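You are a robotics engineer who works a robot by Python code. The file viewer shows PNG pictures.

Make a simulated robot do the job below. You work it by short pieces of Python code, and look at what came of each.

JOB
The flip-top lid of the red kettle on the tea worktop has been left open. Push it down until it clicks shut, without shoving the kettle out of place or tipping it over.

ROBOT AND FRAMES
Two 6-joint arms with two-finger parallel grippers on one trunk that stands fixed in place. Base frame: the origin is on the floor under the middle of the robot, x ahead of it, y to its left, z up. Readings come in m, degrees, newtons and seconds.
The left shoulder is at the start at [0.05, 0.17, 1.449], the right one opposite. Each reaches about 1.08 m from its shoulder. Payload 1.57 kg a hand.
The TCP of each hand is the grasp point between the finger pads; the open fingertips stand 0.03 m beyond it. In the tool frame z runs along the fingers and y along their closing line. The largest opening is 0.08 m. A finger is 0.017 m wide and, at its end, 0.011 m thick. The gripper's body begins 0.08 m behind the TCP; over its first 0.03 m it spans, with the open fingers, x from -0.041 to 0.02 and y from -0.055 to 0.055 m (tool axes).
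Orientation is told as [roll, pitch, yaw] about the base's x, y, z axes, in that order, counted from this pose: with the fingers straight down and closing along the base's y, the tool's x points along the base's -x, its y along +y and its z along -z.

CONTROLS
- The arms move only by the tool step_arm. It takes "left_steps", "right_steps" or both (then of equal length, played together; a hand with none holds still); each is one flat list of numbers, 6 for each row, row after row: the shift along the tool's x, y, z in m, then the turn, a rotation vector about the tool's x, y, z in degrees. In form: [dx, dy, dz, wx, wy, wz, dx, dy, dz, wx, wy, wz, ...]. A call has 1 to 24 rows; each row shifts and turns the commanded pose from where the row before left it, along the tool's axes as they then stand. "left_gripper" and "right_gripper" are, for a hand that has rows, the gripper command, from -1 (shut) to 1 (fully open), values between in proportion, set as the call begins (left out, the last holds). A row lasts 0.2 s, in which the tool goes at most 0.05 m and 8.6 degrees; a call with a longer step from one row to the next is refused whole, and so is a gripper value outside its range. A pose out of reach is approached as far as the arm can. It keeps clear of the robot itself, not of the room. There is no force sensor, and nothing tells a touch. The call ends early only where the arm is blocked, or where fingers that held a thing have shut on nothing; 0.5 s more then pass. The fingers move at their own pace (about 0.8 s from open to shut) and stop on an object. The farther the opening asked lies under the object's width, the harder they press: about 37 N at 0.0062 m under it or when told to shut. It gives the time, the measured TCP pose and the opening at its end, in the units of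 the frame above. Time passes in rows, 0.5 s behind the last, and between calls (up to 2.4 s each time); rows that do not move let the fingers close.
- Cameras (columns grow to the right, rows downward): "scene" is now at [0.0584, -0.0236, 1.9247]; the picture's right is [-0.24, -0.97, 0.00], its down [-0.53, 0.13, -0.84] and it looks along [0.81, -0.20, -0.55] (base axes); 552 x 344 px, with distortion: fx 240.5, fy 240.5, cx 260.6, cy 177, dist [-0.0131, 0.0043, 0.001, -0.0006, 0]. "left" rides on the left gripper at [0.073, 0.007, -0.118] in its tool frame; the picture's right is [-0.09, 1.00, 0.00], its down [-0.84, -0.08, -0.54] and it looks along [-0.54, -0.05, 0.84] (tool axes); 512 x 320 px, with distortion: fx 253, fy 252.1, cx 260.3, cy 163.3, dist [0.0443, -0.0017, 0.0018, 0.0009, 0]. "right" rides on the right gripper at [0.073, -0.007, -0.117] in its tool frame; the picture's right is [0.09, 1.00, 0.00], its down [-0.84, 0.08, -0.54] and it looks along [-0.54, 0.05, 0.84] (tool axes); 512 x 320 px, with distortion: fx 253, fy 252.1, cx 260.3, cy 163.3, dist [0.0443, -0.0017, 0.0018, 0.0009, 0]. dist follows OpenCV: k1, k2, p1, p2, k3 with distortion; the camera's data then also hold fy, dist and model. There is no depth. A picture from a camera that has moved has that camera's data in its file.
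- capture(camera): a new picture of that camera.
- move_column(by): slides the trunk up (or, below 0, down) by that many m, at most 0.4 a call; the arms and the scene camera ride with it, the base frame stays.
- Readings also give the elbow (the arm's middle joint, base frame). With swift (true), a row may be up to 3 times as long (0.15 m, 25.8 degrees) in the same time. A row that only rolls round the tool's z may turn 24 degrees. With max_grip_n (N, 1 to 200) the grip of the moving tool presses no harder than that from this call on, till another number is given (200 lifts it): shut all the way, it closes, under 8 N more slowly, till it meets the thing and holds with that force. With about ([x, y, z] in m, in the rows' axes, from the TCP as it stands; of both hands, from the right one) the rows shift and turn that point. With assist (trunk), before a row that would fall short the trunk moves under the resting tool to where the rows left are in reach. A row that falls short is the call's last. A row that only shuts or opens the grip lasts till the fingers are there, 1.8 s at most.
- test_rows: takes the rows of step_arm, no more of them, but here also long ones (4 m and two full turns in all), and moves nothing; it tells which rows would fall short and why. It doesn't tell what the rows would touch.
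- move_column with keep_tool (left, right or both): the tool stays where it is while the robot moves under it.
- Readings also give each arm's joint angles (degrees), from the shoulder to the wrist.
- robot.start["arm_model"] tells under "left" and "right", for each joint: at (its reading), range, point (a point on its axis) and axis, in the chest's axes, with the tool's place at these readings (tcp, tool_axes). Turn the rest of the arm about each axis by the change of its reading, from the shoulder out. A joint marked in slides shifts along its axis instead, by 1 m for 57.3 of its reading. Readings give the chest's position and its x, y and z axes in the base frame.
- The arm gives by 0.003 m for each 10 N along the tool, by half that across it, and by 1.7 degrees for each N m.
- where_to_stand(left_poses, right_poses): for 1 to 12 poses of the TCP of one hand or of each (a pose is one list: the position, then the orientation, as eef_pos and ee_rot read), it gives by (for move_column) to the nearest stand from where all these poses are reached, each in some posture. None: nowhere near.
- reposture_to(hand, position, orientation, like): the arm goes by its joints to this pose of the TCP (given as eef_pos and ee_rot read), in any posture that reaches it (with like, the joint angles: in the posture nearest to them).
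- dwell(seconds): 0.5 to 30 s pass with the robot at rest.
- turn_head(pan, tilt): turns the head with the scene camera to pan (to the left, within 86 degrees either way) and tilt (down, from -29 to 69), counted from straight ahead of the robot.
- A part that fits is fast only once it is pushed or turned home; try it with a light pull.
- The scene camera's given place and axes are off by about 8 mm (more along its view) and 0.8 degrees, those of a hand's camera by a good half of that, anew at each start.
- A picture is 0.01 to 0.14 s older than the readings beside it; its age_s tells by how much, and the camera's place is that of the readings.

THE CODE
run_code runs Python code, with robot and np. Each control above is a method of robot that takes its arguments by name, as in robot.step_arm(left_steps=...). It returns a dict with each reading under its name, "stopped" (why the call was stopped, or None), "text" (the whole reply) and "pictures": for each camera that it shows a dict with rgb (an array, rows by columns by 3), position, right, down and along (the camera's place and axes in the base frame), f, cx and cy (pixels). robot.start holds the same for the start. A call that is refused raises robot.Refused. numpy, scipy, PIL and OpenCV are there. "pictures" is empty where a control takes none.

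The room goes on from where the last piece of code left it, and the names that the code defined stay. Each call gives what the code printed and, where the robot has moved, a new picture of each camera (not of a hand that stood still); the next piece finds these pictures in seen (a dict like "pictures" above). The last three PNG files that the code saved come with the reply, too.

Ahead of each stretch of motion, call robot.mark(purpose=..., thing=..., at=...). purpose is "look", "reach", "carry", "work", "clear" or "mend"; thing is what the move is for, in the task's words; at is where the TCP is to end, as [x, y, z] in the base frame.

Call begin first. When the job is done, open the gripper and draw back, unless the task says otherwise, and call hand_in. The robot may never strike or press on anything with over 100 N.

Request:
begin()

```text
The code runs in /workdir/runs/start0.
clock: 0.0
left_eef_pos: [0.7949, 0.1705, 1.2267]
left_ee_rot: [0.0, 0.0, 0.0]
left_grip_width: 0.08
left_joint angles: [0.0, 0.0, 9.3, 10.2, 0.0, -89.9, 0.0]
left_elbow: [0.6918, 0.1697, 1.4506]
right_eef_pos: [0.7941, -0.1691, 1.2276]
right_ee_rot: [0.0, 0.1, 0.0]
right_grip_width: 0.0801
right_joint angles: [0.0, 0.0, 8.6, 11.0, 0.0, -90.0, 0.0]
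right_elbow: [0.6905, -0.1703, 1.4501]
trunk travel left (down, up): [-0.954, 0.016]
chest position: [0.0025, -0.0003, 1.4483]
chest axes: [[1.0, 0.0, -0.0018], [0.0, 1.0, 0.0], [0.0018, 0.0, 1.0]]
head pan, tilt: [-14.0, 33.0]
at 0 s; pictures: scene, right, left
```

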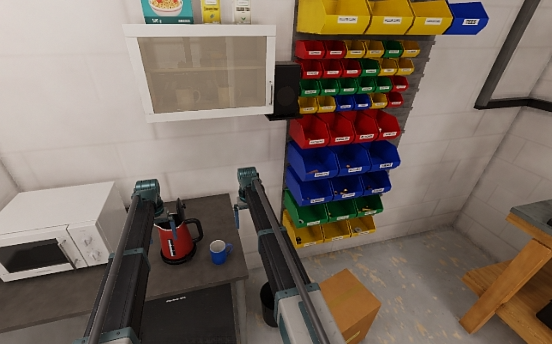

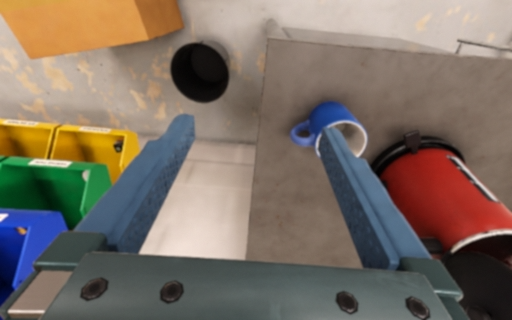

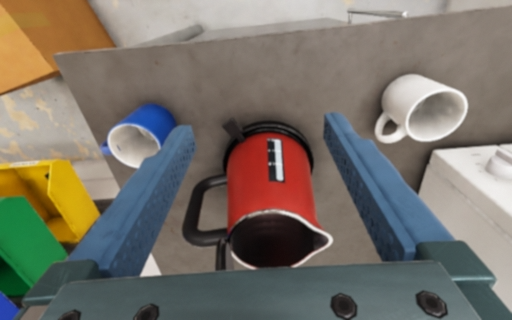

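```python
from PIL import Image
import cv2
S=robot.start
print(S.keys())
P=S['pictures']
for k,v in P.items():
    print(k,{a:b for a,b in v.items() if a!='rgb'})
print(S['arm_model'])
def crop(p,box,s,name):
    im=Image.fromarray(p['rgb']).crop(box)
    im=im.resize((im.width*s,im.height*s),Image.BICUBIC); im.save(name)
crop(P['scene'],(120,170,260,290),8,'a.png')
crop(P['left'],(130,90,380,300),4,'b.png')
crop(P['right'],(280,80,512,320),4,'c.png')
```

```text
dict_keys(['stopped', 'text', 'clock', 'left_eef_pos', 'left_ee_rot', 'left_grip_width', 'left_joint angles', 'left_elbow', 'right_eef_pos', 'right_ee_rot', 'right_grip_width', 'right_joint angles', 'right_elbow', 'trunk travel left (down, up)', 'chest position', 'chest axes', 'head pan, tilt', 'pictures', 'arm_model'])
scene {'position': array([ 0.0584, -0.0236,  1.9247]), 'right': array([-2.415e-01, -9.704e-01,  4.000e-04]), 'down': array([-0.5294,  0.1314, -0.8382]), 'along': array([ 0.8133, -0.2027, -0.5454]), 'f': 240.5, 'cx': 260.6, 'cy': 177.0, 'fy': 240.5, 'dist': array([-0.0131,  0.0043,  0.001 , -0.0006,  0.    ]), 'model': 'radial', 'age_s': 0.027}
right {'position': array([ 0.7219, -0.177 ,  1.3446]), 'right': array([-0.0926,  0.9958,  0.0016]), 'down': array([0.838 , 0.077 , 0.5402]), 'along': array([ 0.5378,  0.0514, -0.8415]), 'f': 253.0, 'cx': 260.3, 'cy': 163.3, 'fy': 252.1, 'dist': array([ 0.0443, -0.0017,  0.0018,  0.0009,  0.    ]), 'model': 'radial', 'age_s': 0.03}
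left {'position': array([0.7211, 0.1777, 1.3441]), 'right': array([ 0.0905,  0.9959, -0.0019]), 'down': array([ 0.8367, -0.075 ,  0.5424]), 'along': array([ 0.54  , -0.0507, -0.8401]), 'f': 253.0, 'cx': 260.3, 'cy': 163.3, 'fy': 252.1, 'dist': array([ 0.0443, -0.0017,  0.0018,  0.0009,  0.    ]), 'model': 'radial', 'age_s': 0.041}
{'left': {'at': [0.01, 0.0, 9.33, 10.23, 0.01, -89.94, -0.02], 'range': [[-107.0, 107.0], [0.0, 0.0], [0.0, 14.0], [0.0, 14.0], [-164.0, 164.0], [-115.0, 115.0], [-172.0, 172.0]], 'point': [[0.0476, 0.17, -0.1092], [0.0474, 0.17, 0.0008], [0.4903, 0.17, 0.0016], [0.6888, 0.1701, 0.0019], [0.6888, 0.1701, 0.0019], [0.7888, 0.1701, 0.0021], [0.789, 0.1701, -0.0629]], 'axis': [[-0.0018, 0.0, 1.0], [0.0, 0.0, 0.0], [1.0, 0.0001, 0.0018], [1.0, 0.0001, 0.0018], [-1.0, -0.0001, -0.0018], [0.0001, -1.0, 0.0002], [-0.0029, 0.0002, 1.0]], 'slides': [False, False, True, True, False, False, False], 'tcp': [0.7894, 0.17, -0.2179], 'tool_axes': [[-1.0, 0.0002, -0.0029], [0.0002, 1.0, -0.0002], [0.0029, -0.0002, -1.0]]}, 'right': {'at': [0.0, 0.01, 8.6, 10.97, 0.0, -89.96, 0.0], 'range': [[-107.0, 107.0], [0.0, 0.0], [0.0, 14.0], [0.0, 14.0], [-164.0, 164.0], [-115.0, 115.0], [-172.0, 172.0]], 'point': [[0.0476, -0.17, -0.1092], [0.0474, -0.17, 0.0008], [0.4775, -0.17, 0.0016], [0.6889, -0.17, 0.0019], [0.6889, -0.17, 0.0019], [0.7889, -0.17, 0.0021], [0.7891, -0.17, -0.0629]], 'axis': [[0.0018, 0.0, -1.0], [0.0, 0.0, 0.0], [1.0, 0.0, 0.0018], [1.0, 0.0, 0.0018], [1.0, 0.0, 0.0018], [0.0, -1.0, 0.0001], [0.0025, -0.0001, -1.0]], 'slides': [False, False, True, True, False, False, False], 'tcp': [0.7894, -0.17, -0.2179], 'tool_axes': [[-1.0, 0.0, -0.0025], [0.0, 1.0, -0.0001], [0.0025, -0.0001, -1.0]]}}
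at 0 s; pictures: a.png, b.png, c.png
```

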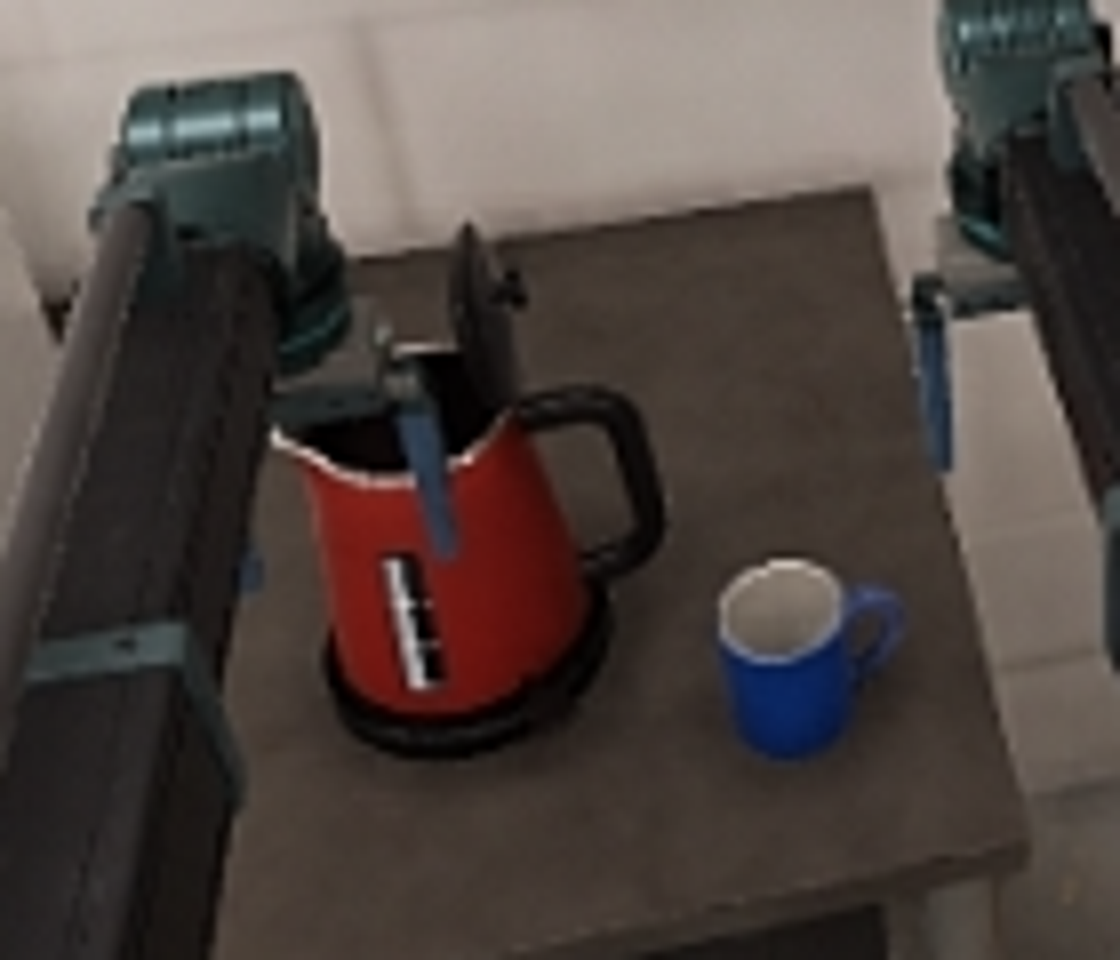

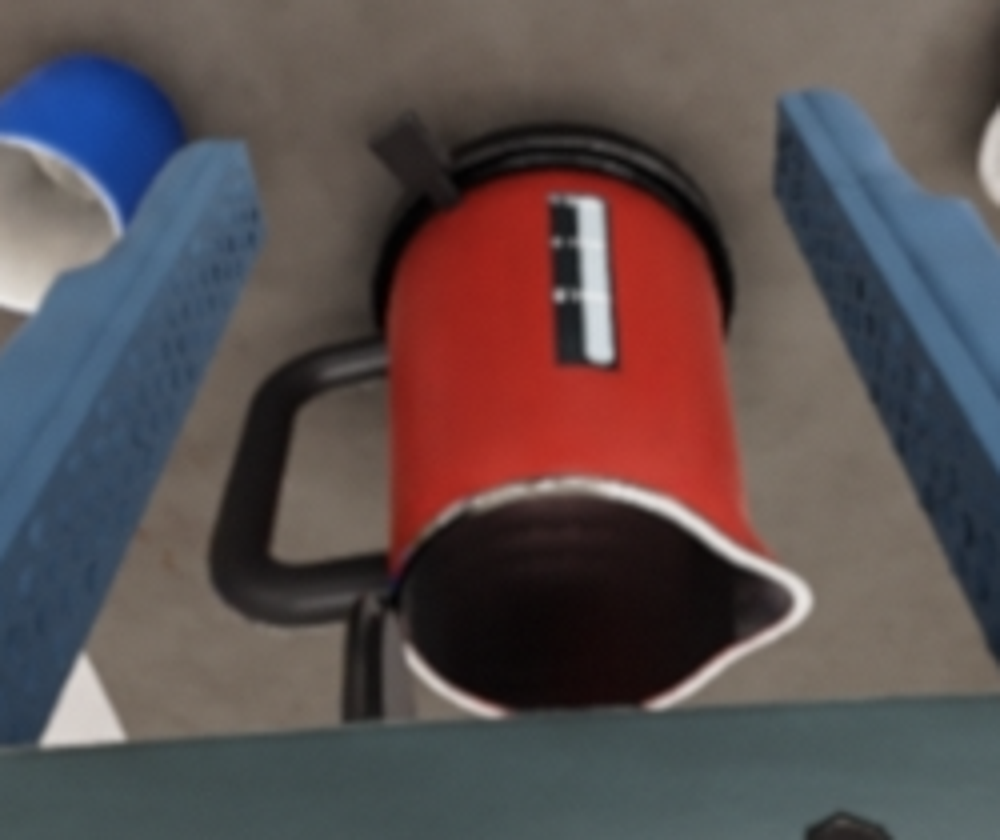

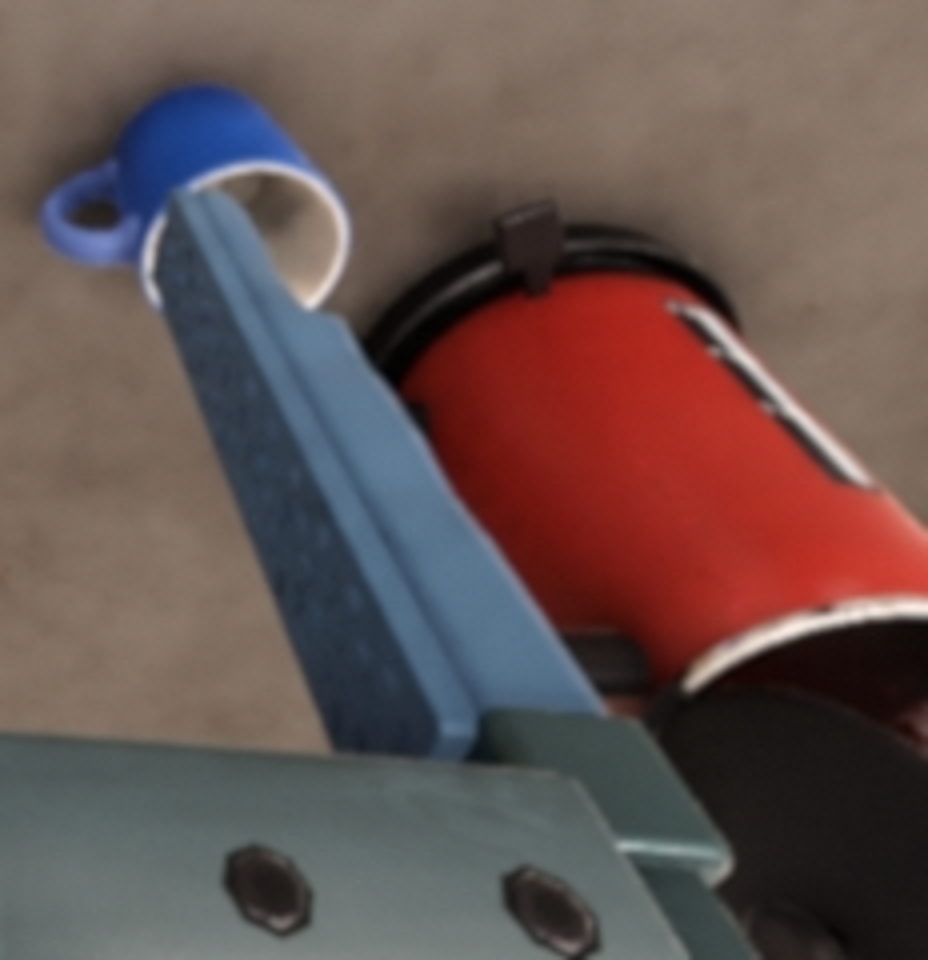

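```python
def ray(p,u,v):
    K=np.array([[p['f'],0,p['cx']],[0,p.get('fy',p['f']),p['cy']],[0,0,1.]])
    x,y=cv2.undistortPoints(np.array([[[u,v]]],float),K,np.array(p['dist']))[0,0]
    d=x*p['right']+y*p['down']+p['along']
    return np.array(p['position']),d/np.linalg.norm(d)
def proj(p,X):
    X=np.atleast_2d(X)-p['position']
    C=np.stack([X@p['right'],X@p['down'],X@p['along']],1)
    K=np.array([[p['f'],0,p['cx']],[0,p.get('fy',p['f']),p['cy']],[0,0,1.]])
    return cv2.projectPoints(C,np.zeros(3),np.zeros(3),K,np.array(p['dist']))[0][:,0]
def tri(obs):
    A=np.zeros((3,3));b=np.zeros(3);R=[]
    for p,u,v in obs:
        o,d=ray(p,u,v);M=np.eye(3)-np.outer(d,d);A+=M;b+=M@o;R.append((o,M))
    X=np.linalg.solve(A,b)
    return X.round(4),[round(float(np.linalg.norm(M@(X-o))),4) for o,M in R]
def onz(p,u,v,z):
    o,d=ray(p,u,v);return o+d*(z-o[2])/d[2]
sc=lambda x,y:(P['scene'],120+(x+.5)/8-.5,170+(y+.5)/8-.5)
le=lambda x,y:(P['left'],130+(x+.5)/4-.5,90+(y+.5)/4-.5)
ri=lambda x,y:(P['right'],280+(x+.5)/4-.5,80+(y+.5)/4-.5)
print('spout',tri([sc(272,432),le(808,597)]))
print('gauge top',tri([sc(400,558),le(588,366),ri(860,487)]))
print('gauge bot',tri([sc(428,686),le(578,196),ri(688,306)]))
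print('hinge',tri([sc(512,410),le(385,605)]))
print('switch',tri([le(392,128),ri(526,208)]))
print('corner',tri([sc(1028,838),(P['left'],55,54),(P['right'],267,39)]))
print('handle corner',tri([sc(622,405),le(240,580)]))
for h in ['left','right']:
  for st in ([0,0,0.05,0,0,0],[0,0,-0.05,0,0,0],[-0.2,0,0,0,0,0],[0,0,0,0,-30,0],[0,0,0,30,0,0]):
    r=robot.test_rows(**{h+'_steps':st});print(h,st,r['text'])
```

```text
spout (array([0.6582, 0.1628, 1.4012]), [0.0038, 0.0038])
gauge top (array([0.9412, 0.1917, 1.0509]), [0.0134, 0.011, 0.0034])
gauge bot (array([0.9291, 0.1936, 0.9451]), [0.0144, 0.011, 0.0041])
hinge (array([0.9306, 0.1215, 1.161 ]), [0.0023, 0.0023])
switch (array([0.8925, 0.1045, 0.9362]), [0.0001, 0.0001])
corner (array([ 0.77  , -0.1515,  0.8995]), [0.0133, 0.0044, 0.0098])
handle corner (array([0.9638, 0.0647, 1.1201]), [0.0011, 0.0011])
left [0, 0, 0.05, 0, 0, 0] left hand would fall short: row 1 (row 1: the arm can't take that pose from this posture; short by 0.049 m and 0.0 degrees; the last pose is in reach with the trunk moved by -0.05 m; with assist the robot looks for a place from which the rows are in reach)
left [0, 0, -0.05, 0, 0, 0] left hand would fall short: row 1 (row 1: the arm can't take that pose from this posture; short by 0.051 m and 0.0 degrees; no clear posture reaches the last pose from here; with assist the robot looks for a place from which the rows are in reach)
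left [-0.2, 0, 0, 0, 0, 0] left hand would fall short: row 1 (row 1: joint 2, 3 at its end (1 is at the shoulder); short by 0.071 m and 0.0 degrees; no clear posture reaches the last pose from here; with assist the robot looks for a place from which the rows are in reach)
left [0, 0, 0, 0, -30, 0] left hand would fall short: row 1 (row 1: the arm can't take that pose from this posture; short by 0.002 m and 23.0 degrees; no clear posture reaches the last pose from here; it does with the tool turned by [0.0, 30.0, 0.0] degrees about the base axes; with assist the robot looks for a place from which the rows are in reach)
left [0, 0, 0, 30, 0, 0] left hand would fall short: row 1 (row 1: the arm can't take that pose from this posture; short by 0.002 m and 23.0 degrees; no clear posture reaches the last pose from here; it does with the tool turned by [30.0, 0.0, 0.0] degrees about the base axes; with assist the robot looks for a place from which the rows are in reach)
right [0, 0, 0.05, 0, 0, 0] right hand would fall short: row 1 (row 1: the arm can't take that pose from this posture; short by 0.049 m and 0.0 degrees; the last pose is in reach with the trunk moved by -0.05 m; with assist the robot looks for a place from which the rows are in reach)
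right [0, 0, -0.05, 0, 0, 0] right hand would fall short: row 1 (row 1: the arm can't take that pose from this posture; short by 0.051 m and 0.0 degrees; no clear posture reaches the last pose from here; with assist the robot looks for a place from which the rows are in reach)
right [-0.2, 0, 0, 0, 0, 0] right hand would fall short: row 1 (row 1: joint 2, 3 at its end (1 is at the shoulder); short by 0.071 m and 0.0 degrees; no clear posture reaches the last pose from here; with assist the robot looks for a place from which the rows are in reach)
right [0, 0, 0, 0, -30, 0] right hand would fall short: row 1 (row 1: the arm can't take that pose from this posture; short by 0.002 m and 23.0 degrees; no clear posture reaches the last pose from here; it does with the tool turned by [0.0, 30.0, 0.0] degrees about the base axes; with assist the robot looks for a place from which the rows are in reach)
right [0, 0, 0, 30, 0, 0] right hand would fall short: row 1 (row 1: the arm can't take that pose from this posture; short by 0.002 m and 23.0 degrees; no clear posture reaches the last pose from here; it does with the tool turned by [30.0, 0.0, 0.0] degrees about the base axes; with assist the robot looks for a place from which the rows are in reach)
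at 0 s; pictures: scene
```

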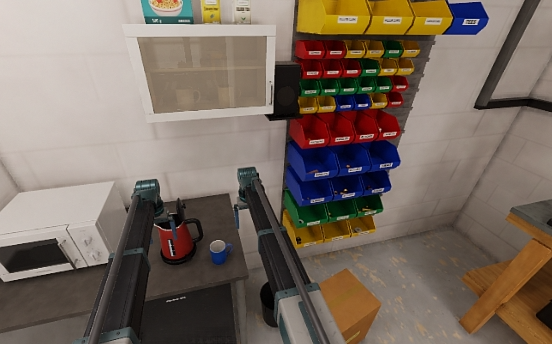

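```python
def cropg(p,box,s,name,g=0.55,pts=None,grid=10):
    a=(255*(p['rgb']/255.)**g).astype(np.uint8)
    im=Image.fromarray(a).crop(box)
    im=np.array(im.resize((im.width*s,im.height*s),Image.BICUBIC))
    if grid:
        for u in range((box[0]//grid+1)*grid,box[2],grid):
            x=int((u-box[0]+.5)*s);cv2.line(im,(x,0),(x,8),(255,255,0),1);cv2.putText(im,str(u),(x-12,20),0,0.38,(255,255,0),1)
        for v in range((box[1]//grid+1)*grid,box[3],grid):
            y=int((v-box[1]+.5)*s);cv2.line(im,(0,y),(8,y),(255,255,0),1);cv2.putText(im,str(v),(10,y+4),0,0.38,(255,255,0),1)
    if pts is not None:
        for X,c in pts:
            for u,v in proj(p,X):
                cv2.circle(im,(int((u-box[0]+.5)*s),int((v-box[1]+.5)*s)),2,c,-1)
    Image.fromarray(im).save(name)
cropg(P['scene'],(140,185,220,275),11,'a.png')
cropg(P['left'],(175,190,345,285),7,'b.png')
cropg(P['right'],(400,200,512,320),8,'c.png')
print('gauge top',tri([le(588,366),ri(860,487)]))
print('gauge bot',tri([le(578,196),ri(688,306)]))
print('corner',tri([(P['left'],55,54),(P['right'],267,39)]))
```

```text
gauge top (array([0.938 , 0.1806, 1.0576]), [0.0006, 0.0006])
gauge bot (array([0.9256, 0.1826, 0.9515]), [0.0008, 0.0008])
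corner (array([ 0.7714, -0.1609,  0.8945]), [0.0015, 0.0015])
at 0 s; pictures: a.png, b.png, c.png
```

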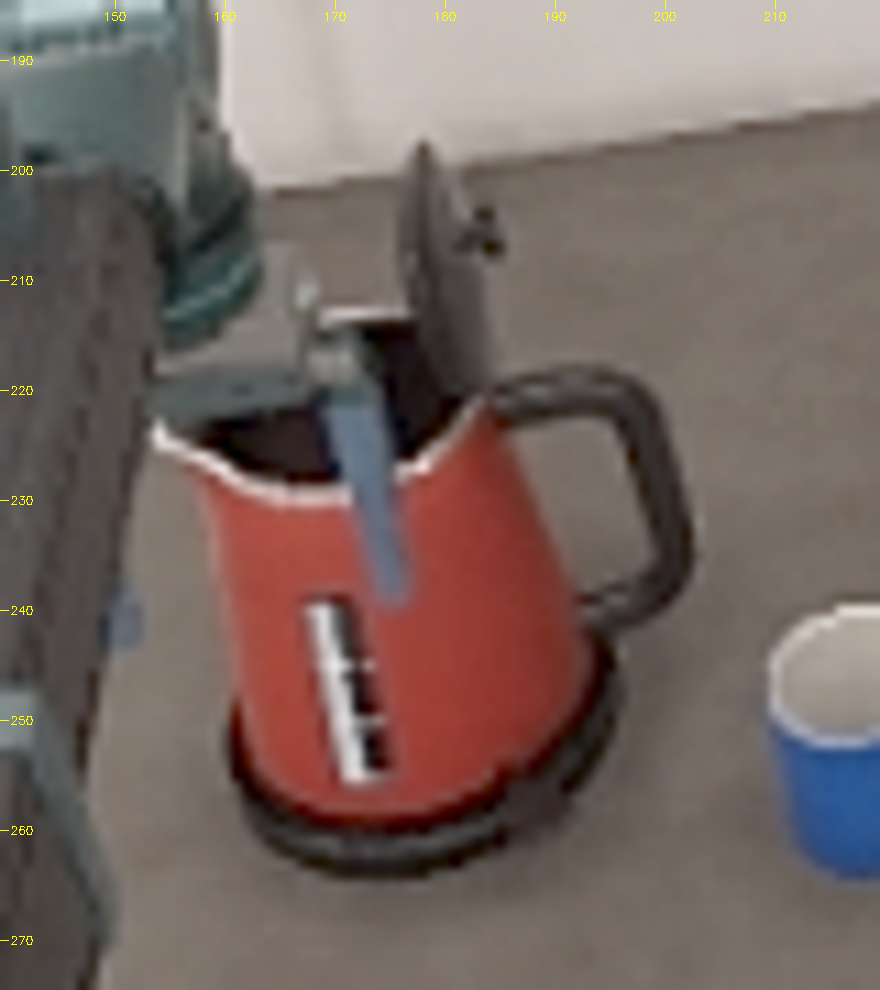

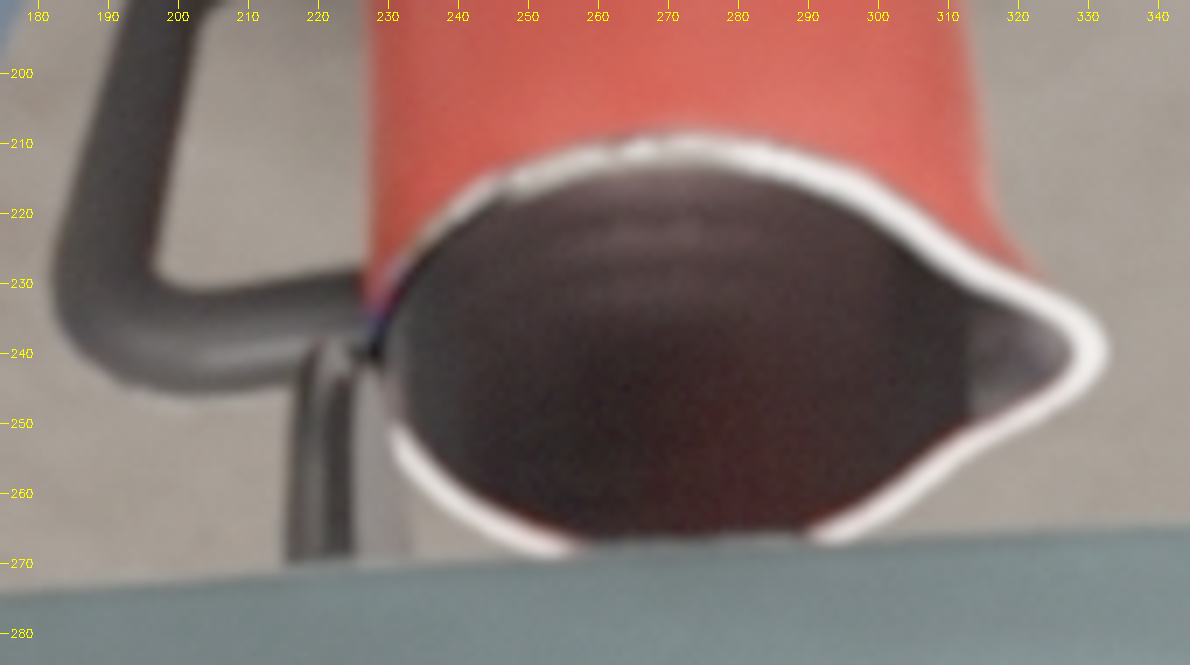

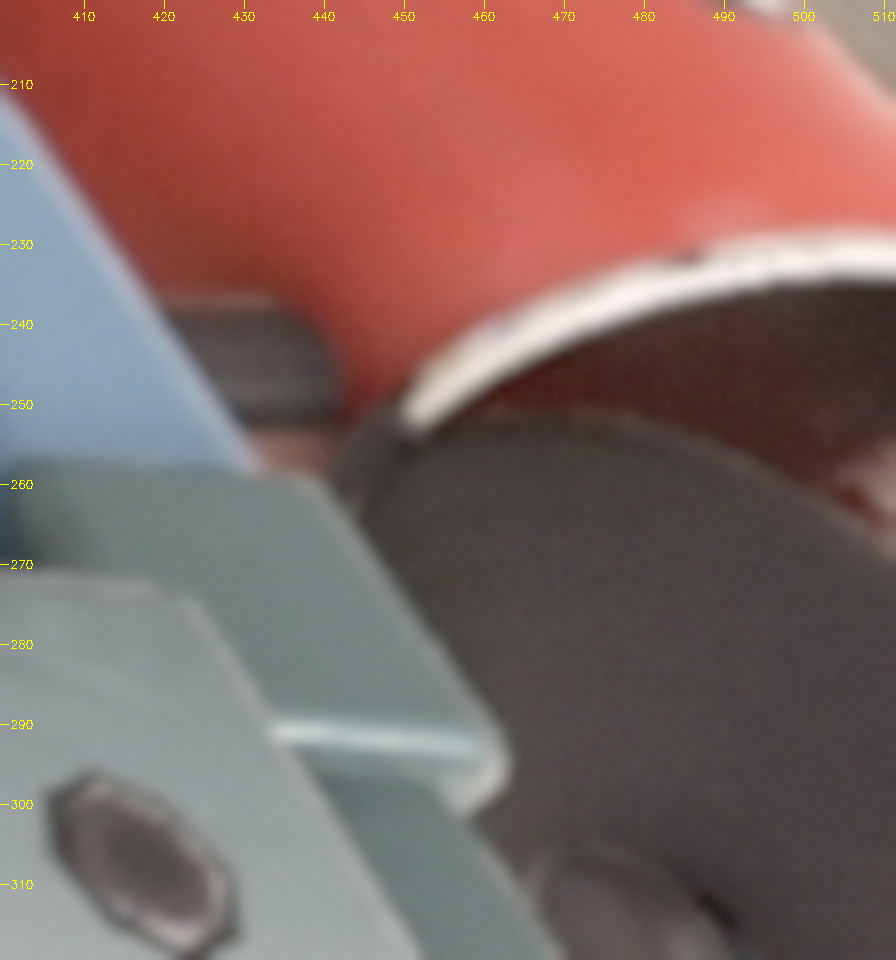

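```python
from scipy.optimize import least_squares
from scipy.spatial.transform import Rotation as Rot
def cv(x0,y0,s): return lambda x,y:(x0+x/s-.5,y0+y/s-.5)
L=cv(175,190,7);R_=cv(400,200,8);C=cv(140,185,11)
rimL=[L(*a) for a in [(420,250),(460,210),(520,180),(600,157),(690,148),(770,158),(850,185),(400,440),(440,492),(490,527),(540,548),(830,533),(880,508)]]
rimR=[R_(*a) for a in [(420,400),(480,350),(560,308),(640,280),(740,260),(820,253),(880,253)]]
def res(q):
    return [np.linalg.norm(onz(p,u,v,q[2])[:2]-q[:2])-q[3] for p,l in ((P['left'],rimL),(P['right'],rimR)) for u,v in l]
f=least_squares(res,[0.99,0.17,1.1,0.055]);print(f.x,np.round(f.fun,4));rim=f.x
print('spout',onz(P['left'],*L(1092,350),rim[2]),'hinge',onz(P['left'],*L(378,372),rim[2]))
for z in (rim[2]-0.01,rim[2]-0.02):print('handle',onz(P['left'],*L(340,325),z),onz(P['left'],*L(180,345),z))
# correct scene camera
rimS=[C(*a) for a in [(250,490),(300,497),(345,495),(420,466),(465,425),(350,316),(395,314)]]
known=[(np.array([0.938,0.1806,1.0576]),sc(400,558)[1:]),(np.array([0.9256,0.1826,0.9515]),sc(428,686)[1:]),(np.array([0.7714,-0.1609,0.8945]),sc(1028,838)[1:]),
 (np.array([0.7949,0.1705-0.045,1.1967]),C(397,600)),(np.array([0.7941,-0.1691+0.045,1.1976]),sc(940,468)[1:])]
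def adj(p,q):
    Rm=Rot.from_rotvec(q[:3]).as_matrix();o=dict(p)
    for k in('right','down','along'):o[k]=Rm@p[k]
    o['position']=p['position']+q[3:];return o
def res2(q):
    p=adj(P['scene'],q);r=[]
    for X,uv in known:r+=list((proj(p,X)[0]-uv)/0.7)
    for u,v in rimS:r.append((np.linalg.norm(onz(p,u,v,rim[2])[:2]-rim[:2])-rim[3])/0.004)
    return r+list(q[:3]/0.014)+list(q[3:]/0.008)
g=least_squares(res2,np.zeros(6));print(g.x,np.round(g.fun,1));qs=g.x
PS=adj(P['scene'],qs)
print('spout',onz(PS,*C(157,432),rim[2]))
print('knob',tri([(PS,*C(490,230)),(P['right'],*R_(635,950))]))
for nm,a in dict(top=(424,143),left=(400,240),bottom=(485,400),knob=(490,230),knobbase=(460,230)).items():
    o,d=ray(PS,*C(*a));print(nm,o+d*(rim[0]-o[0])/d[0])
```

```text
[1.00380547 0.16615884 1.10950058 0.05994023] [-0.0006  0.0004  0.0001  0.      0.0004  0.0002 -0.0001 -0.0014 -0.
  0.0008  0.0011 -0.0004 -0.0003 -0.0016  0.0004  0.0011  0.001   0.0001
 -0.0005 -0.0007]
spout [1.00309971 0.24708833 1.10950058] hinge [0.99771256 0.1081553  1.10950058]
handle [0.99495588 0.09978471 1.09950058] [0.99768029 0.0666715  1.09950058]
handle [1.00615198 0.09659929 1.08950058] [1.00898777 0.0621323  1.08950058]
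[-0.01008752  0.00136569 -0.01268568  0.00211533 -0.00299067  0.00460408] [-0.1 -0.5  0.2  0.8 -0.2  0.4 -0.5 -0.8 -0.1 -0.7 -0.  -0.4 -0.3 -0.5
 -0.8 -0.3 -0.5 -0.7  0.1 -0.9  0.3 -0.4  0.6]
spout [1.00410375 0.24623739 1.10950058]
knob (array([1.0035, 0.0932, 1.1911]), [0.0014, 0.0014])
top [1.00380547 0.11159677 1.24347575]
left [1.00380547 0.12974879 1.19454273]
bottom [1.00380547 0.11000053 1.09753251]
knob [1.00380547 0.0928632  1.19266633]
knobbase [1.00380547 0.10492985 1.19508594]
at 0 s; pictures: none, as the robot has not moved
```

```python
lidR=[R_(*a) for a in [(360,505),(380,460),(430,427),(500,412),(580,410),(660,422),(740,455),(820,500),(890,550)]]
lidL=[L(*a) for a in [(328,345),(322,400),(320,480),(320,555)]]
lidS=[C(*a) for a in [(424,146),(420,200),(422,260),(437,330),(460,385)]]
def disc(q,n=360):
    c=q[:3];th=q[3];r=q[4];ps=q[5]
    e1=np.array([np.cos(ps),np.sin(ps),0]);h=np.array([-np.sin(ps),np.cos(ps),0])
    e2=h*np.cos(th)+np.array([0,0,np.sin(th)])
    t=np.linspace(0,2*np.pi,n)[:,None]
    return c+r*(np.cos(t)*e1+np.sin(t)*e2)
def res3(q):
    D=disc(q,3000);r=[]
    for p,l in((P['right'],lidR),(P['left'],lidL),(PS,lidS)):
        U=proj(p,D)
        for uv in l:r.append(np.min(np.linalg.norm(U-uv,axis=1)))
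    return r+[(q[0]-1.004)/0.003,q[5]/0.05,(q[4]-0.06)/0.004]
h=least_squares(res3,[1.004,0.112,1.175,1.45,0.06,0],x_scale=[.01,.01,.01,.1,.01,.1],diff_step=1e-4);print(h.x,np.degrees(h.x[[3,5]]),np.round(h.fun,1))
rimpts=disc([rim[0],rim[1],rim[2],0,rim[3],0],40)
pts=[(disc(h.x,50),(0,255,0)),(rimpts,(0,255,255))]
cropg(PS,(140,185,220,275),11,'a.png',pts=pts)
cropg(P['left'],(175,190,345,285),7,'b.png',pts=pts)
cropg(P['right'],(400,200,512,320),8,'c.png',pts=pts)
# surroundings
print('wall',onz(PS,190,198,0.895),onz(PS,228,193.5,0.895))
for nm,uv in dict(cabBL=(146,122),cabBR=(273,112),cabTL=(122,24),cabTR=(276,25)).items():
    o,d=ray(PS,*uv);print(nm,[(o+d*(x-o[0])/d[0]).round(3) for x in (0.95,1.05,1.15)])
```

```text
[ 1.00303583  0.1132177   1.17211427  1.45628104  0.05856371 -0.01979082] [83.43875719 -1.1339307 ] [ 0.7  0.7  0.3  0.6  0.5  0.2  0.1  0.2  0.3  0.4  0.   0.3  0.4  0.2
  1.   0.6  0.4  0.6 -0.3 -0.4 -0.4]
wall [1.45738267 0.10153164 0.895     ] [ 1.44568899 -0.16117817  0.895     ]
cabBL [array([0.95 , 0.154, 1.628]), array([1.05 , 0.175, 1.594]), array([1.15 , 0.195, 1.56 ])]
cabBR [array([ 0.95 , -0.314,  1.63 ]), array([ 1.05 , -0.346,  1.596]), array([ 1.15 , -0.378,  1.562])]
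cabTL [array([0.95 , 0.152, 1.921]), array([1.05 , 0.172, 1.92 ]), array([1.15 , 0.192, 1.919])]
cabTR [array([ 0.95 , -0.313,  1.921]), array([ 1.05 , -0.345,  1.921]), array([ 1.15 , -0.377,  1.92 ])]
at 0 s; pictures: a.png, b.png, c.png
```

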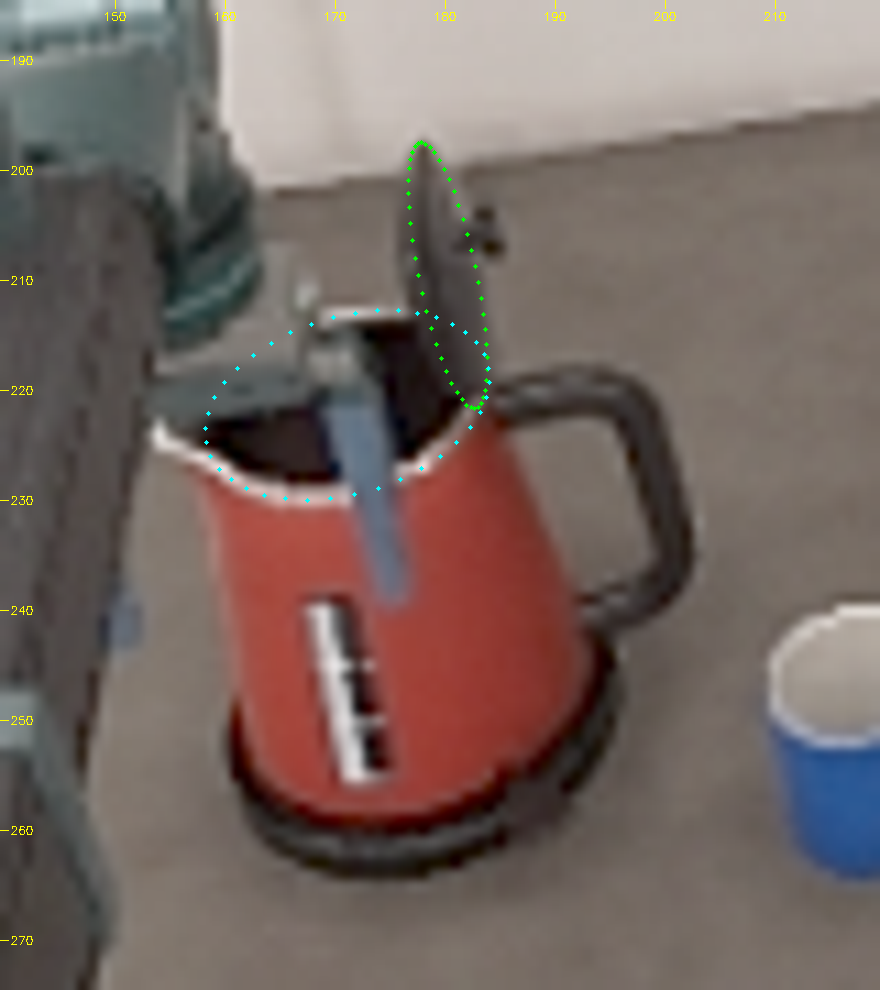

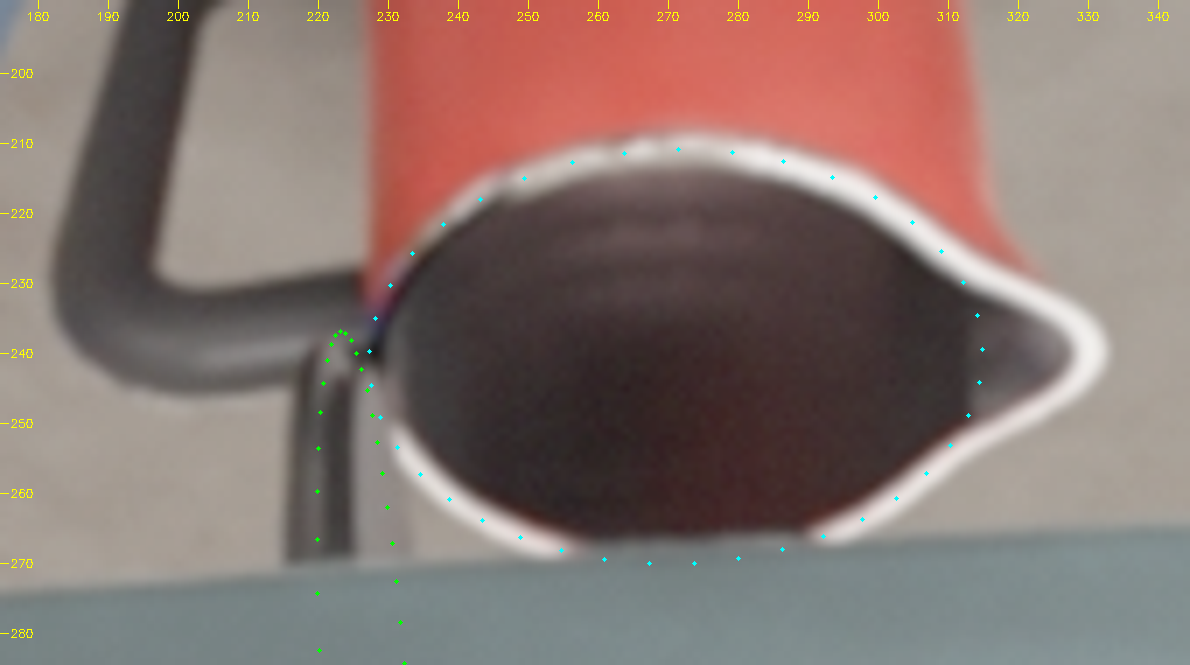

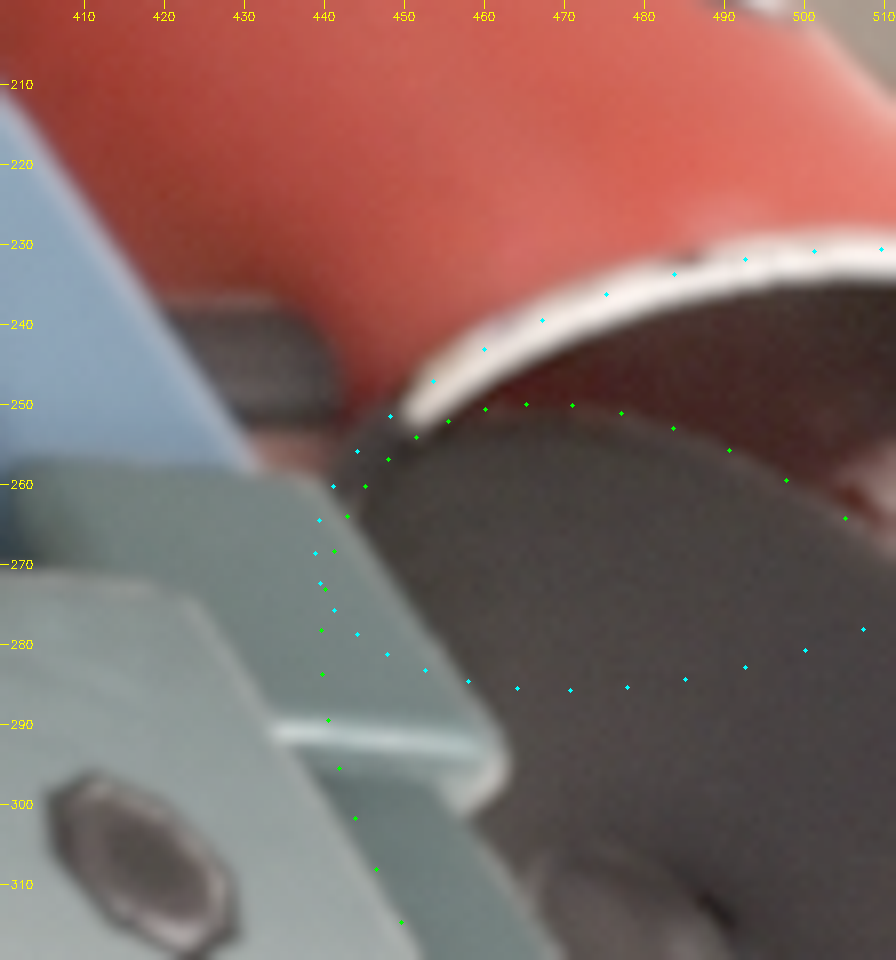

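```python
robot.mark(purpose="reach",thing="lid of the red kettle",at=[0.977,0.068,1.233])
r=robot.move_column(by=-0.105);print(r['text'])
R0=np.diag([-1.,1,-1])
def pose(r,h='left'):
    return np.array(r[h+'_eef_pos']),Rot.from_euler('xyz',r[h+'_ee_rot'],degrees=True).as_matrix()@R0
p0,Rc=pose(r);zw=p0[2]+0.22
def tip_pose(t):
    psi=np.arctan2(t[1]-0.17,t[0]-0.05);al=np.arccos(np.clip((zw-t[2])/0.25,-1,1))
    Rm=Rot.from_euler('z',psi).as_matrix()@Rot.from_euler('y',-al).as_matrix()@R0
    return np.array(t)-0.03*Rm[:,2],Rm
def rows(start,poses):
    p,Rm=start;out=[]
    for q,Q in poses:
        out+=list(Rm.T@(q-p))+list(np.degrees(Rot.from_matrix(Rm.T@Q).as_rotvec()));p,Rm=q,Q
    return [float(x) for x in out]
def jpose(psi,rw,al):
    Rm=Rot.from_euler('z',psi).as_matrix()@Rot.from_euler('y',-al).as_matrix()@R0
    return np.array([0.05+rw*np.cos(psi),0.17+rw*np.sin(psi),zw])+0.22*Rm[:,2],Rm
T=np.array([1.002,0.065,1.219]);psi1=np.arctan2(T[1]-.17,T[0]-.05);al1=np.arccos((zw-T[2])/.25);rw1=np.hypot(T[0]-.05,T[1]-.17)-.25*np.sin(al1);rw0=p0[0]-.05
N=12;ps=[]
sm=lambda u:u*u*(3-2*u)
for i in range(1,N+1):
    u=i/N;a=sm(u);b=sm(min(1,u/0.65))
    ps.append(jpose(psi1*b,rw0+(rw1-rw0)*a,al1*a))
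for q,Q in ps:print((q+0.03*Q[:,2]).round(3))
st=rows((p0,Rc),ps);print(np.round(np.reshape(st,(-1,6)),3))
print(robot.test_rows(left_steps=st)['text'])
```

```text
clock: 1.8
left_eef_pos: [0.7929, 0.1711, 1.1219]
left_ee_rot: [0.0, 0.1, 0.0]
left_grip_width: 0.08
left_joint angles: [0.0, 0.0, 9.3, 10.2, 0.0, -90.0, 0.0]
left_elbow: [0.6924, 0.1705, 1.3426]
right_eef_pos: [0.7939, -0.1694, 1.1222]
right_ee_rot: [0.0, 0.1, 0.0]
right_grip_width: 0.0801
right_joint angles: [0.0, 0.0, 8.6, 11.0, 0.0, -90.0, 0.0]
right_elbow: [0.6901, -0.1706, 1.3439]
trunk travel left (down, up): [-0.849, 0.121]
chest position: [0.002, 0.0005, 1.344]
chest axes: [[1.0, 0.0, -0.0016], [0.0, 1.0, 0.0], [0.0016, 0.0, 1.0]]
head pan, tilt: [-14.0, 33.0]
[0.798 0.166 1.092]
[0.812 0.156 1.093]
[0.833 0.142 1.095]
[0.858 0.124 1.101]
[0.886 0.105 1.111]
[0.914 0.088 1.126]
[0.939 0.075 1.144]
[0.962 0.069 1.165]
[0.979 0.067 1.185]
[0.992 0.066 1.202]
[0.999 0.065 1.214]
[1.002 0.065 1.219]
[[-5.000e-03 -5.000e-03 -0.000e+00  3.000e-03 -1.291e+00  2.840e-01]
 [-1.200e-02 -1.000e-02 -0.000e+00  3.700e-02 -3.294e+00  7.450e-01]
 [-1.900e-02 -1.400e-02 -1.000e-03  1.270e-01 -4.976e+00  1.040e+00]
 [-2.300e-02 -1.700e-02 -1.000e-03  2.600e-01 -6.237e+00  1.163e+00]
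 [-2.700e-02 -1.700e-02 -2.000e-03  3.870e-01 -7.078e+00  1.110e+00]
 [-2.800e-02 -1.500e-02 -2.000e-03  4.470e-01 -7.499e+00  8.950e-01]
 [-2.800e-02 -1.000e-02 -2.000e-03  3.730e-01 -7.499e+00  5.520e-01]
 [-2.700e-02 -3.000e-03 -2.000e-03  1.220e-01 -7.079e+00  1.390e-01]
 [-2.400e-02 -0.000e+00 -2.000e-03  0.000e+00 -6.238e+00  0.000e+00]
 [-1.900e-02 -0.000e+00 -1.000e-03  0.000e+00 -4.976e+00  0.000e+00]
 [-1.300e-02  0.000e+00 -0.000e+00 -0.000e+00 -3.294e+00  0.000e+00]
 [-5.000e-03 -0.000e+00 -0.000e+00  0.000e+00 -1.191e+00 -0.000e+00]]
every row is in reach
at 2 s; pictures: scene, right, left
```

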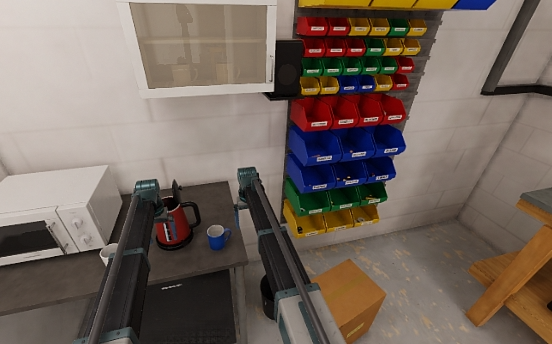

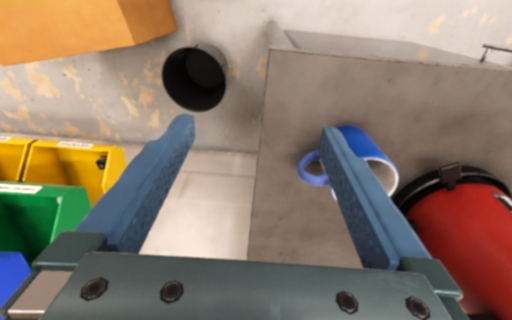

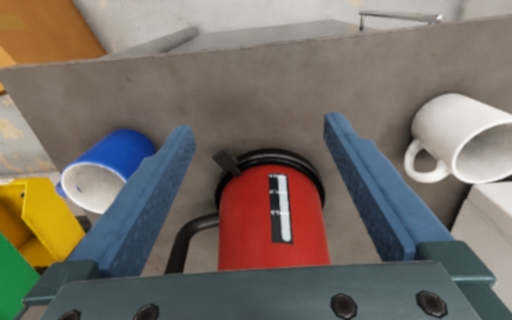

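```python
P1=dict(seen)
robot.mark(purpose="reach",thing="lid of the red kettle",at=[float(x) for x in ps[-1][0]])
r=robot.step_arm(left_steps=st,left_gripper=-1);print(r['text'])
cmd=ps[-1];print(cmd[0],Rot.from_matrix(cmd[1]@R0).as_euler('xyz',degrees=True))
```

```text
clock: 4.7
left_eef_pos: [0.9754, 0.0669, 1.2348]
left_ee_rot: [0.3, -60.9, -6.5]
left_grip_width: 0.0
left_joint angles: [-6.3, 0.0, 9.2, 10.0, -0.3, -28.9, 0.2]
left_elbow: [0.6819, 0.1019, 1.3461]
right_eef_pos: [0.7943, -0.1699, 1.1215]
right_ee_rot: [0.0, 0.1, 0.0]
right_grip_width: 0.0801
right_joint angles: [0.0, 0.0, 8.6, 11.0, 0.0, -90.0, 0.0]
right_elbow: [0.6901, -0.1706, 1.3439]
left joints allow a turn about the tool's z of: [0.0, 0.0]
trunk travel left (down, up): [-0.849, 0.121]
chest position: [0.0029, -0.0003, 1.3439]
chest axes: [[1.0, 0.0, -0.0018], [0.0, 1.0, 0.0001], [0.0018, -0.0001, 1.0]]
head pan, tilt: [-14.0, 33.0]
[0.97603283 0.06786403 1.233748  ] [-1.19270801e-15 -6.05542007e+01 -6.29394819e+00]
at 5 s; pictures: scene, left
```

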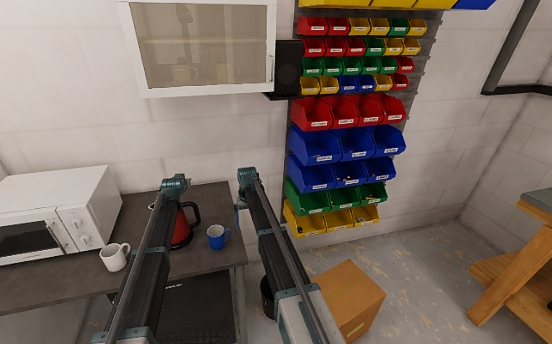

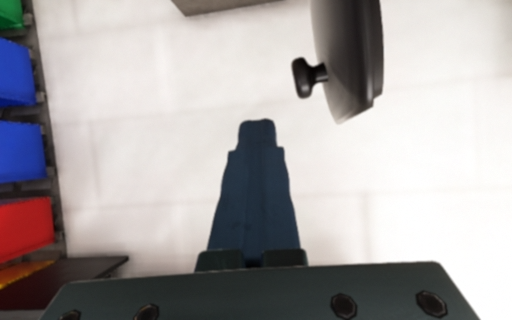

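```python
P2=dict(seen);pl=P2['left']
def onx(p,u,v,x):
    o,d=ray(p,u,v);return o+d*(x-o[0])/d[0]
p,Rm=pose(r);tip=p+0.03*Rm[:,2];print('tip',tip,'cam',pl['position'])
corners=np.array([tip+a*0.0085*Rm[:,0]+b*0.011*Rm[:,1] for a in(-1,1) for b in (-1,1)])
cropg(pl,(220,0,400,170),6,'a.png',g=0.7,pts=[(disc(h.x,60),(0,255,0)),(corners,(255,0,0)),(np.array([1.0035,0.0932,1.1911]),(255,0,255))])
for nm,uv in dict(knobtop=(295,79),knobA=(298,58),knobB=(304,98),stem=(326,72),lidtop=(337,124),lidtop2=(343,123),tipL=(241,122),tipR=(273,120)).items():print(nm,onx(pl,*uv,1.003).round(4))
```

```text
tip [1.00146209 0.0640887  1.22021014] cam [0.8386 0.0894 1.2266]
knobtop [1.003  0.0892 1.1858]
knobA [1.003  0.0919 1.1734]
knobB [1.003  0.0939 1.1981]
stem [1.003  0.1081 1.184 ]
lidtop [1.003  0.1128 1.2163]
lidtop2 [1.003  0.1164 1.216 ]
tipL [1.003  0.0523 1.209 ]
tipR [1.003  0.0734 1.2098]
at 5 s; pictures: a.png
```

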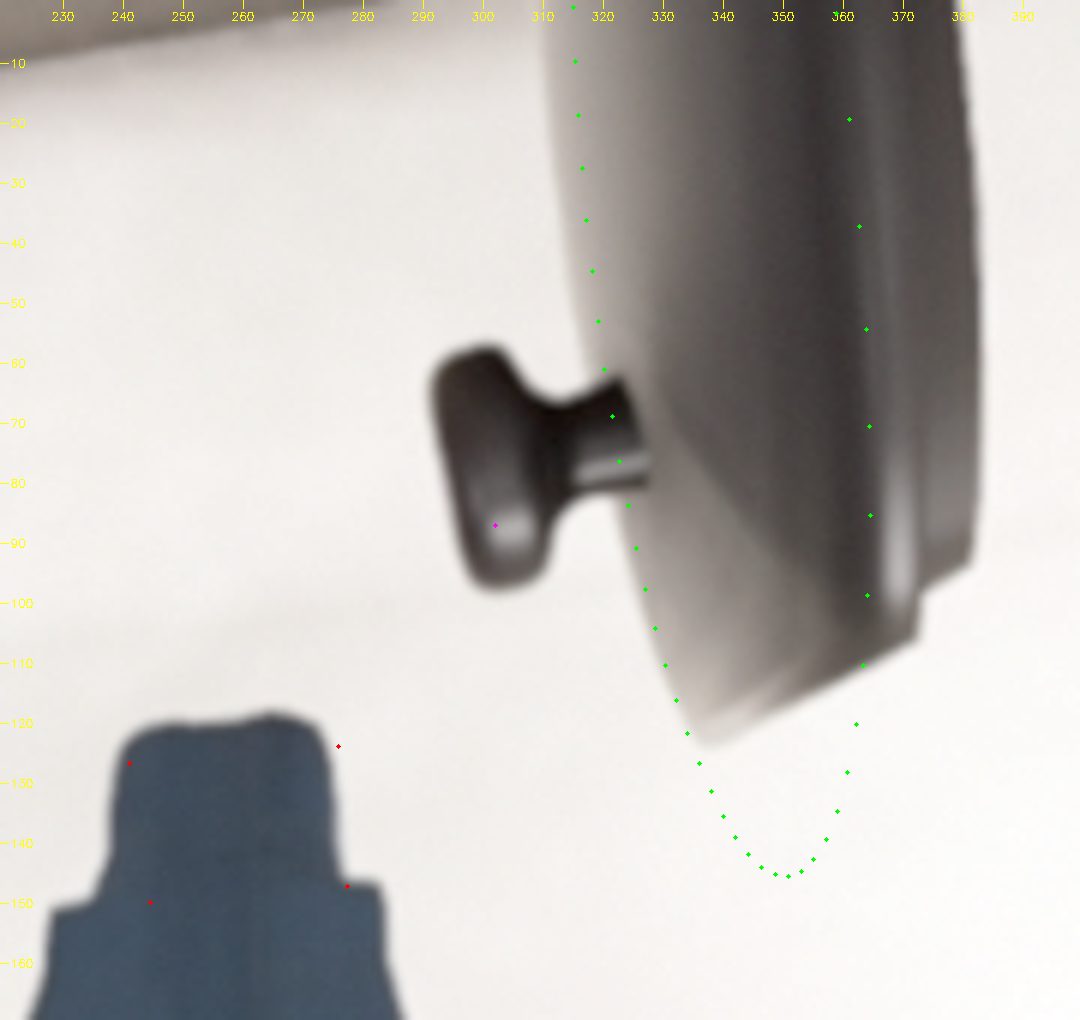

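```python
H=np.array([1.0035,0.106,1.1126]);sk,hk=0.073,0.023
def corner_pose(c):
    t=np.array(c,float)
    for _ in range(8):
        q,Q=tip_pose(t);t=c-0.0085*Q[:,0]-0.010*Q[:,1]
    return tip_pose(t)
def lidpt(th,s,hh,dx=0):
    th=np.radians(th);return H+np.array([dx,s*np.cos(th)-hh*np.sin(th),s*np.sin(th)+hh*np.cos(th)])
cs=[np.array([1.001,0.0755,1.203]),np.array([1.003,0.077,1.193]),np.array([1.004,0.082,1.187])]
for th in np.linspace(84.5,9,14):
    u=(84.5-th)/84.5
    cs.append(lidpt(th,sk-0.002+0.008*u,hk,0.0005*(1-u)))
ps=[corner_pose(c) for c in cs]
for c,(q,Q) in zip(cs,ps):print(c.round(4),q.round(4),round(np.degrees(np.arccos(-Q[2,2])),1))
st=rows(cmd,ps);t=robot.test_rows(left_steps=st)['text'];print(t)
if 'every row is in reach' in t:
    robot.mark(purpose="work",thing="lid of the red kettle",at=[float(x) for x in ps[-1][0]])
    r=robot.step_arm(left_steps=st);print(r['text']);cmd=ps[-1]
```

```text
[1.001  0.0755 1.203 ] [0.979  0.0679 1.226 ] 58.2
[1.003 0.077 1.193] [0.9822 0.0692 1.217 ] 55.4
[1.004 0.082 1.187] [0.9839 0.074  1.2116] 53.7
[1.004  0.0899 1.1855] [0.9842 0.0817 1.2102] 53.2
[1.004  0.0975 1.1873] [0.984  0.0892 1.2119] 53.8
[1.0039 0.1052 1.1883] [0.9839 0.0968 1.2128] 54.1
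[1.0039 0.1131 1.1885] [0.9839 0.1045 1.2129] 54.1
[1.0039 0.121  1.1878] [0.984  0.1122 1.2124] 53.9
[1.0038 0.1289 1.1864] [0.9843 0.1199 1.2111] 53.5
[1.0038 0.1366 1.1841] [0.9846 0.1274 1.209 ] 52.8
[1.0038 0.144  1.181 ] [0.985  0.1347 1.2062] 51.9
[1.0037 0.1512 1.1772] [0.9856 0.1418 1.2027] 50.8
[1.0037 0.158  1.1726] [0.9862 0.1484 1.1986] 49.3
[1.0037 0.1643 1.1672] [0.987  0.1545 1.1937] 47.7
[1.0036 0.17   1.1613] [0.988  0.1602 1.1883] 45.7
[1.0036 0.1751 1.1547] [0.9891 0.1652 1.1823] 43.5
[1.0036 0.1796 1.1475] [0.9903 0.1696 1.1758] 41.0
every row is in reach
clock: 8.8
left_eef_pos: [0.9908, 0.1671, 1.1766]
left_ee_rot: [-0.2, -41.2, 0.0]
left_grip_width: 0.0
left_joint angles: [-0.1, 0.0, 10.9, 11.7, 0.2, -48.8, -0.1]
left_elbow: [0.7453, 0.1714, 1.344]
right_eef_pos: [0.7943, -0.1698, 1.1215]
right_ee_rot: [0.0, 0.1, 0.0]
right_grip_width: 0.0801
right_joint angles: [0.0, 0.0, 8.6, 11.0, 0.0, -90.0, 0.0]
right_elbow: [0.6901, -0.1706, 1.3439]
left joints allow a turn about the tool's z of: [170.0, -170.0]
trunk travel left (down, up): [-0.849, 0.121]
chest position: [0.003, -0.0001, 1.3439]
chest axes: [[1.0, 0.0, -0.0019], [0.0, 1.0, 0.0], [0.0019, 0.0, 1.0]]
head pan, tilt: [-14.0, 33.0]
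at 9 s; pictures: scene, left
```

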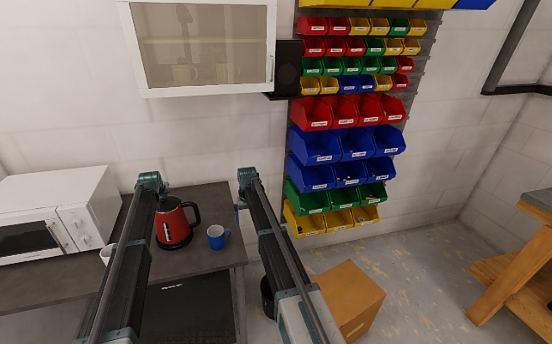

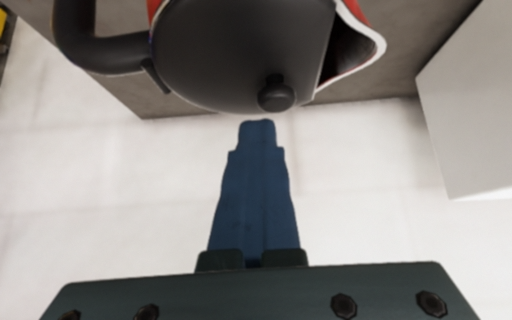

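```python
P3=dict(seen);pl=P3['left']
p,Rm=pose(r);tip=p+0.03*Rm[:,2];print('tip',tip,'cam',pl['position'])
corners=np.array([tip+a*0.0085*Rm[:,0]+b*0.011*Rm[:,1] for a in(-1,1) for b in (-1,1)]);print(corners)
cropg(pl,(130,0,400,150),5,'a.png',g=0.6,pts=[(rimpts,(0,255,255)),(corners,(255,0,0)),(np.array([lidpt(t,sk,hk) for t in (0,5,10)]),(255,0,255))])
cropg(adj(P3['scene'],qs),(140,175,220,265),11,'b.png',pts=[(rimpts,(0,255,255))])
pr=robot.capture(camera='right')['pictures']['right']
Image.fromarray(np.hstack([P1['right']['rgb'][120:,350:],pr['rgb'][120:,350:]])).resize((1296,800),Image.BICUBIC).save('c.png')
```

```text
tip [1.01056056 0.16699528 1.15402769] cam [0.8587 0.1757 1.2155]
[[1.0169308  0.15599535 1.15965544]
 [1.01698138 0.17799521 1.15959766]
 [1.00413974 0.15599535 1.14845772]
 [1.00419033 0.17799521 1.14839994]]
at 9 s; pictures: a.png, b.png, c.png
```

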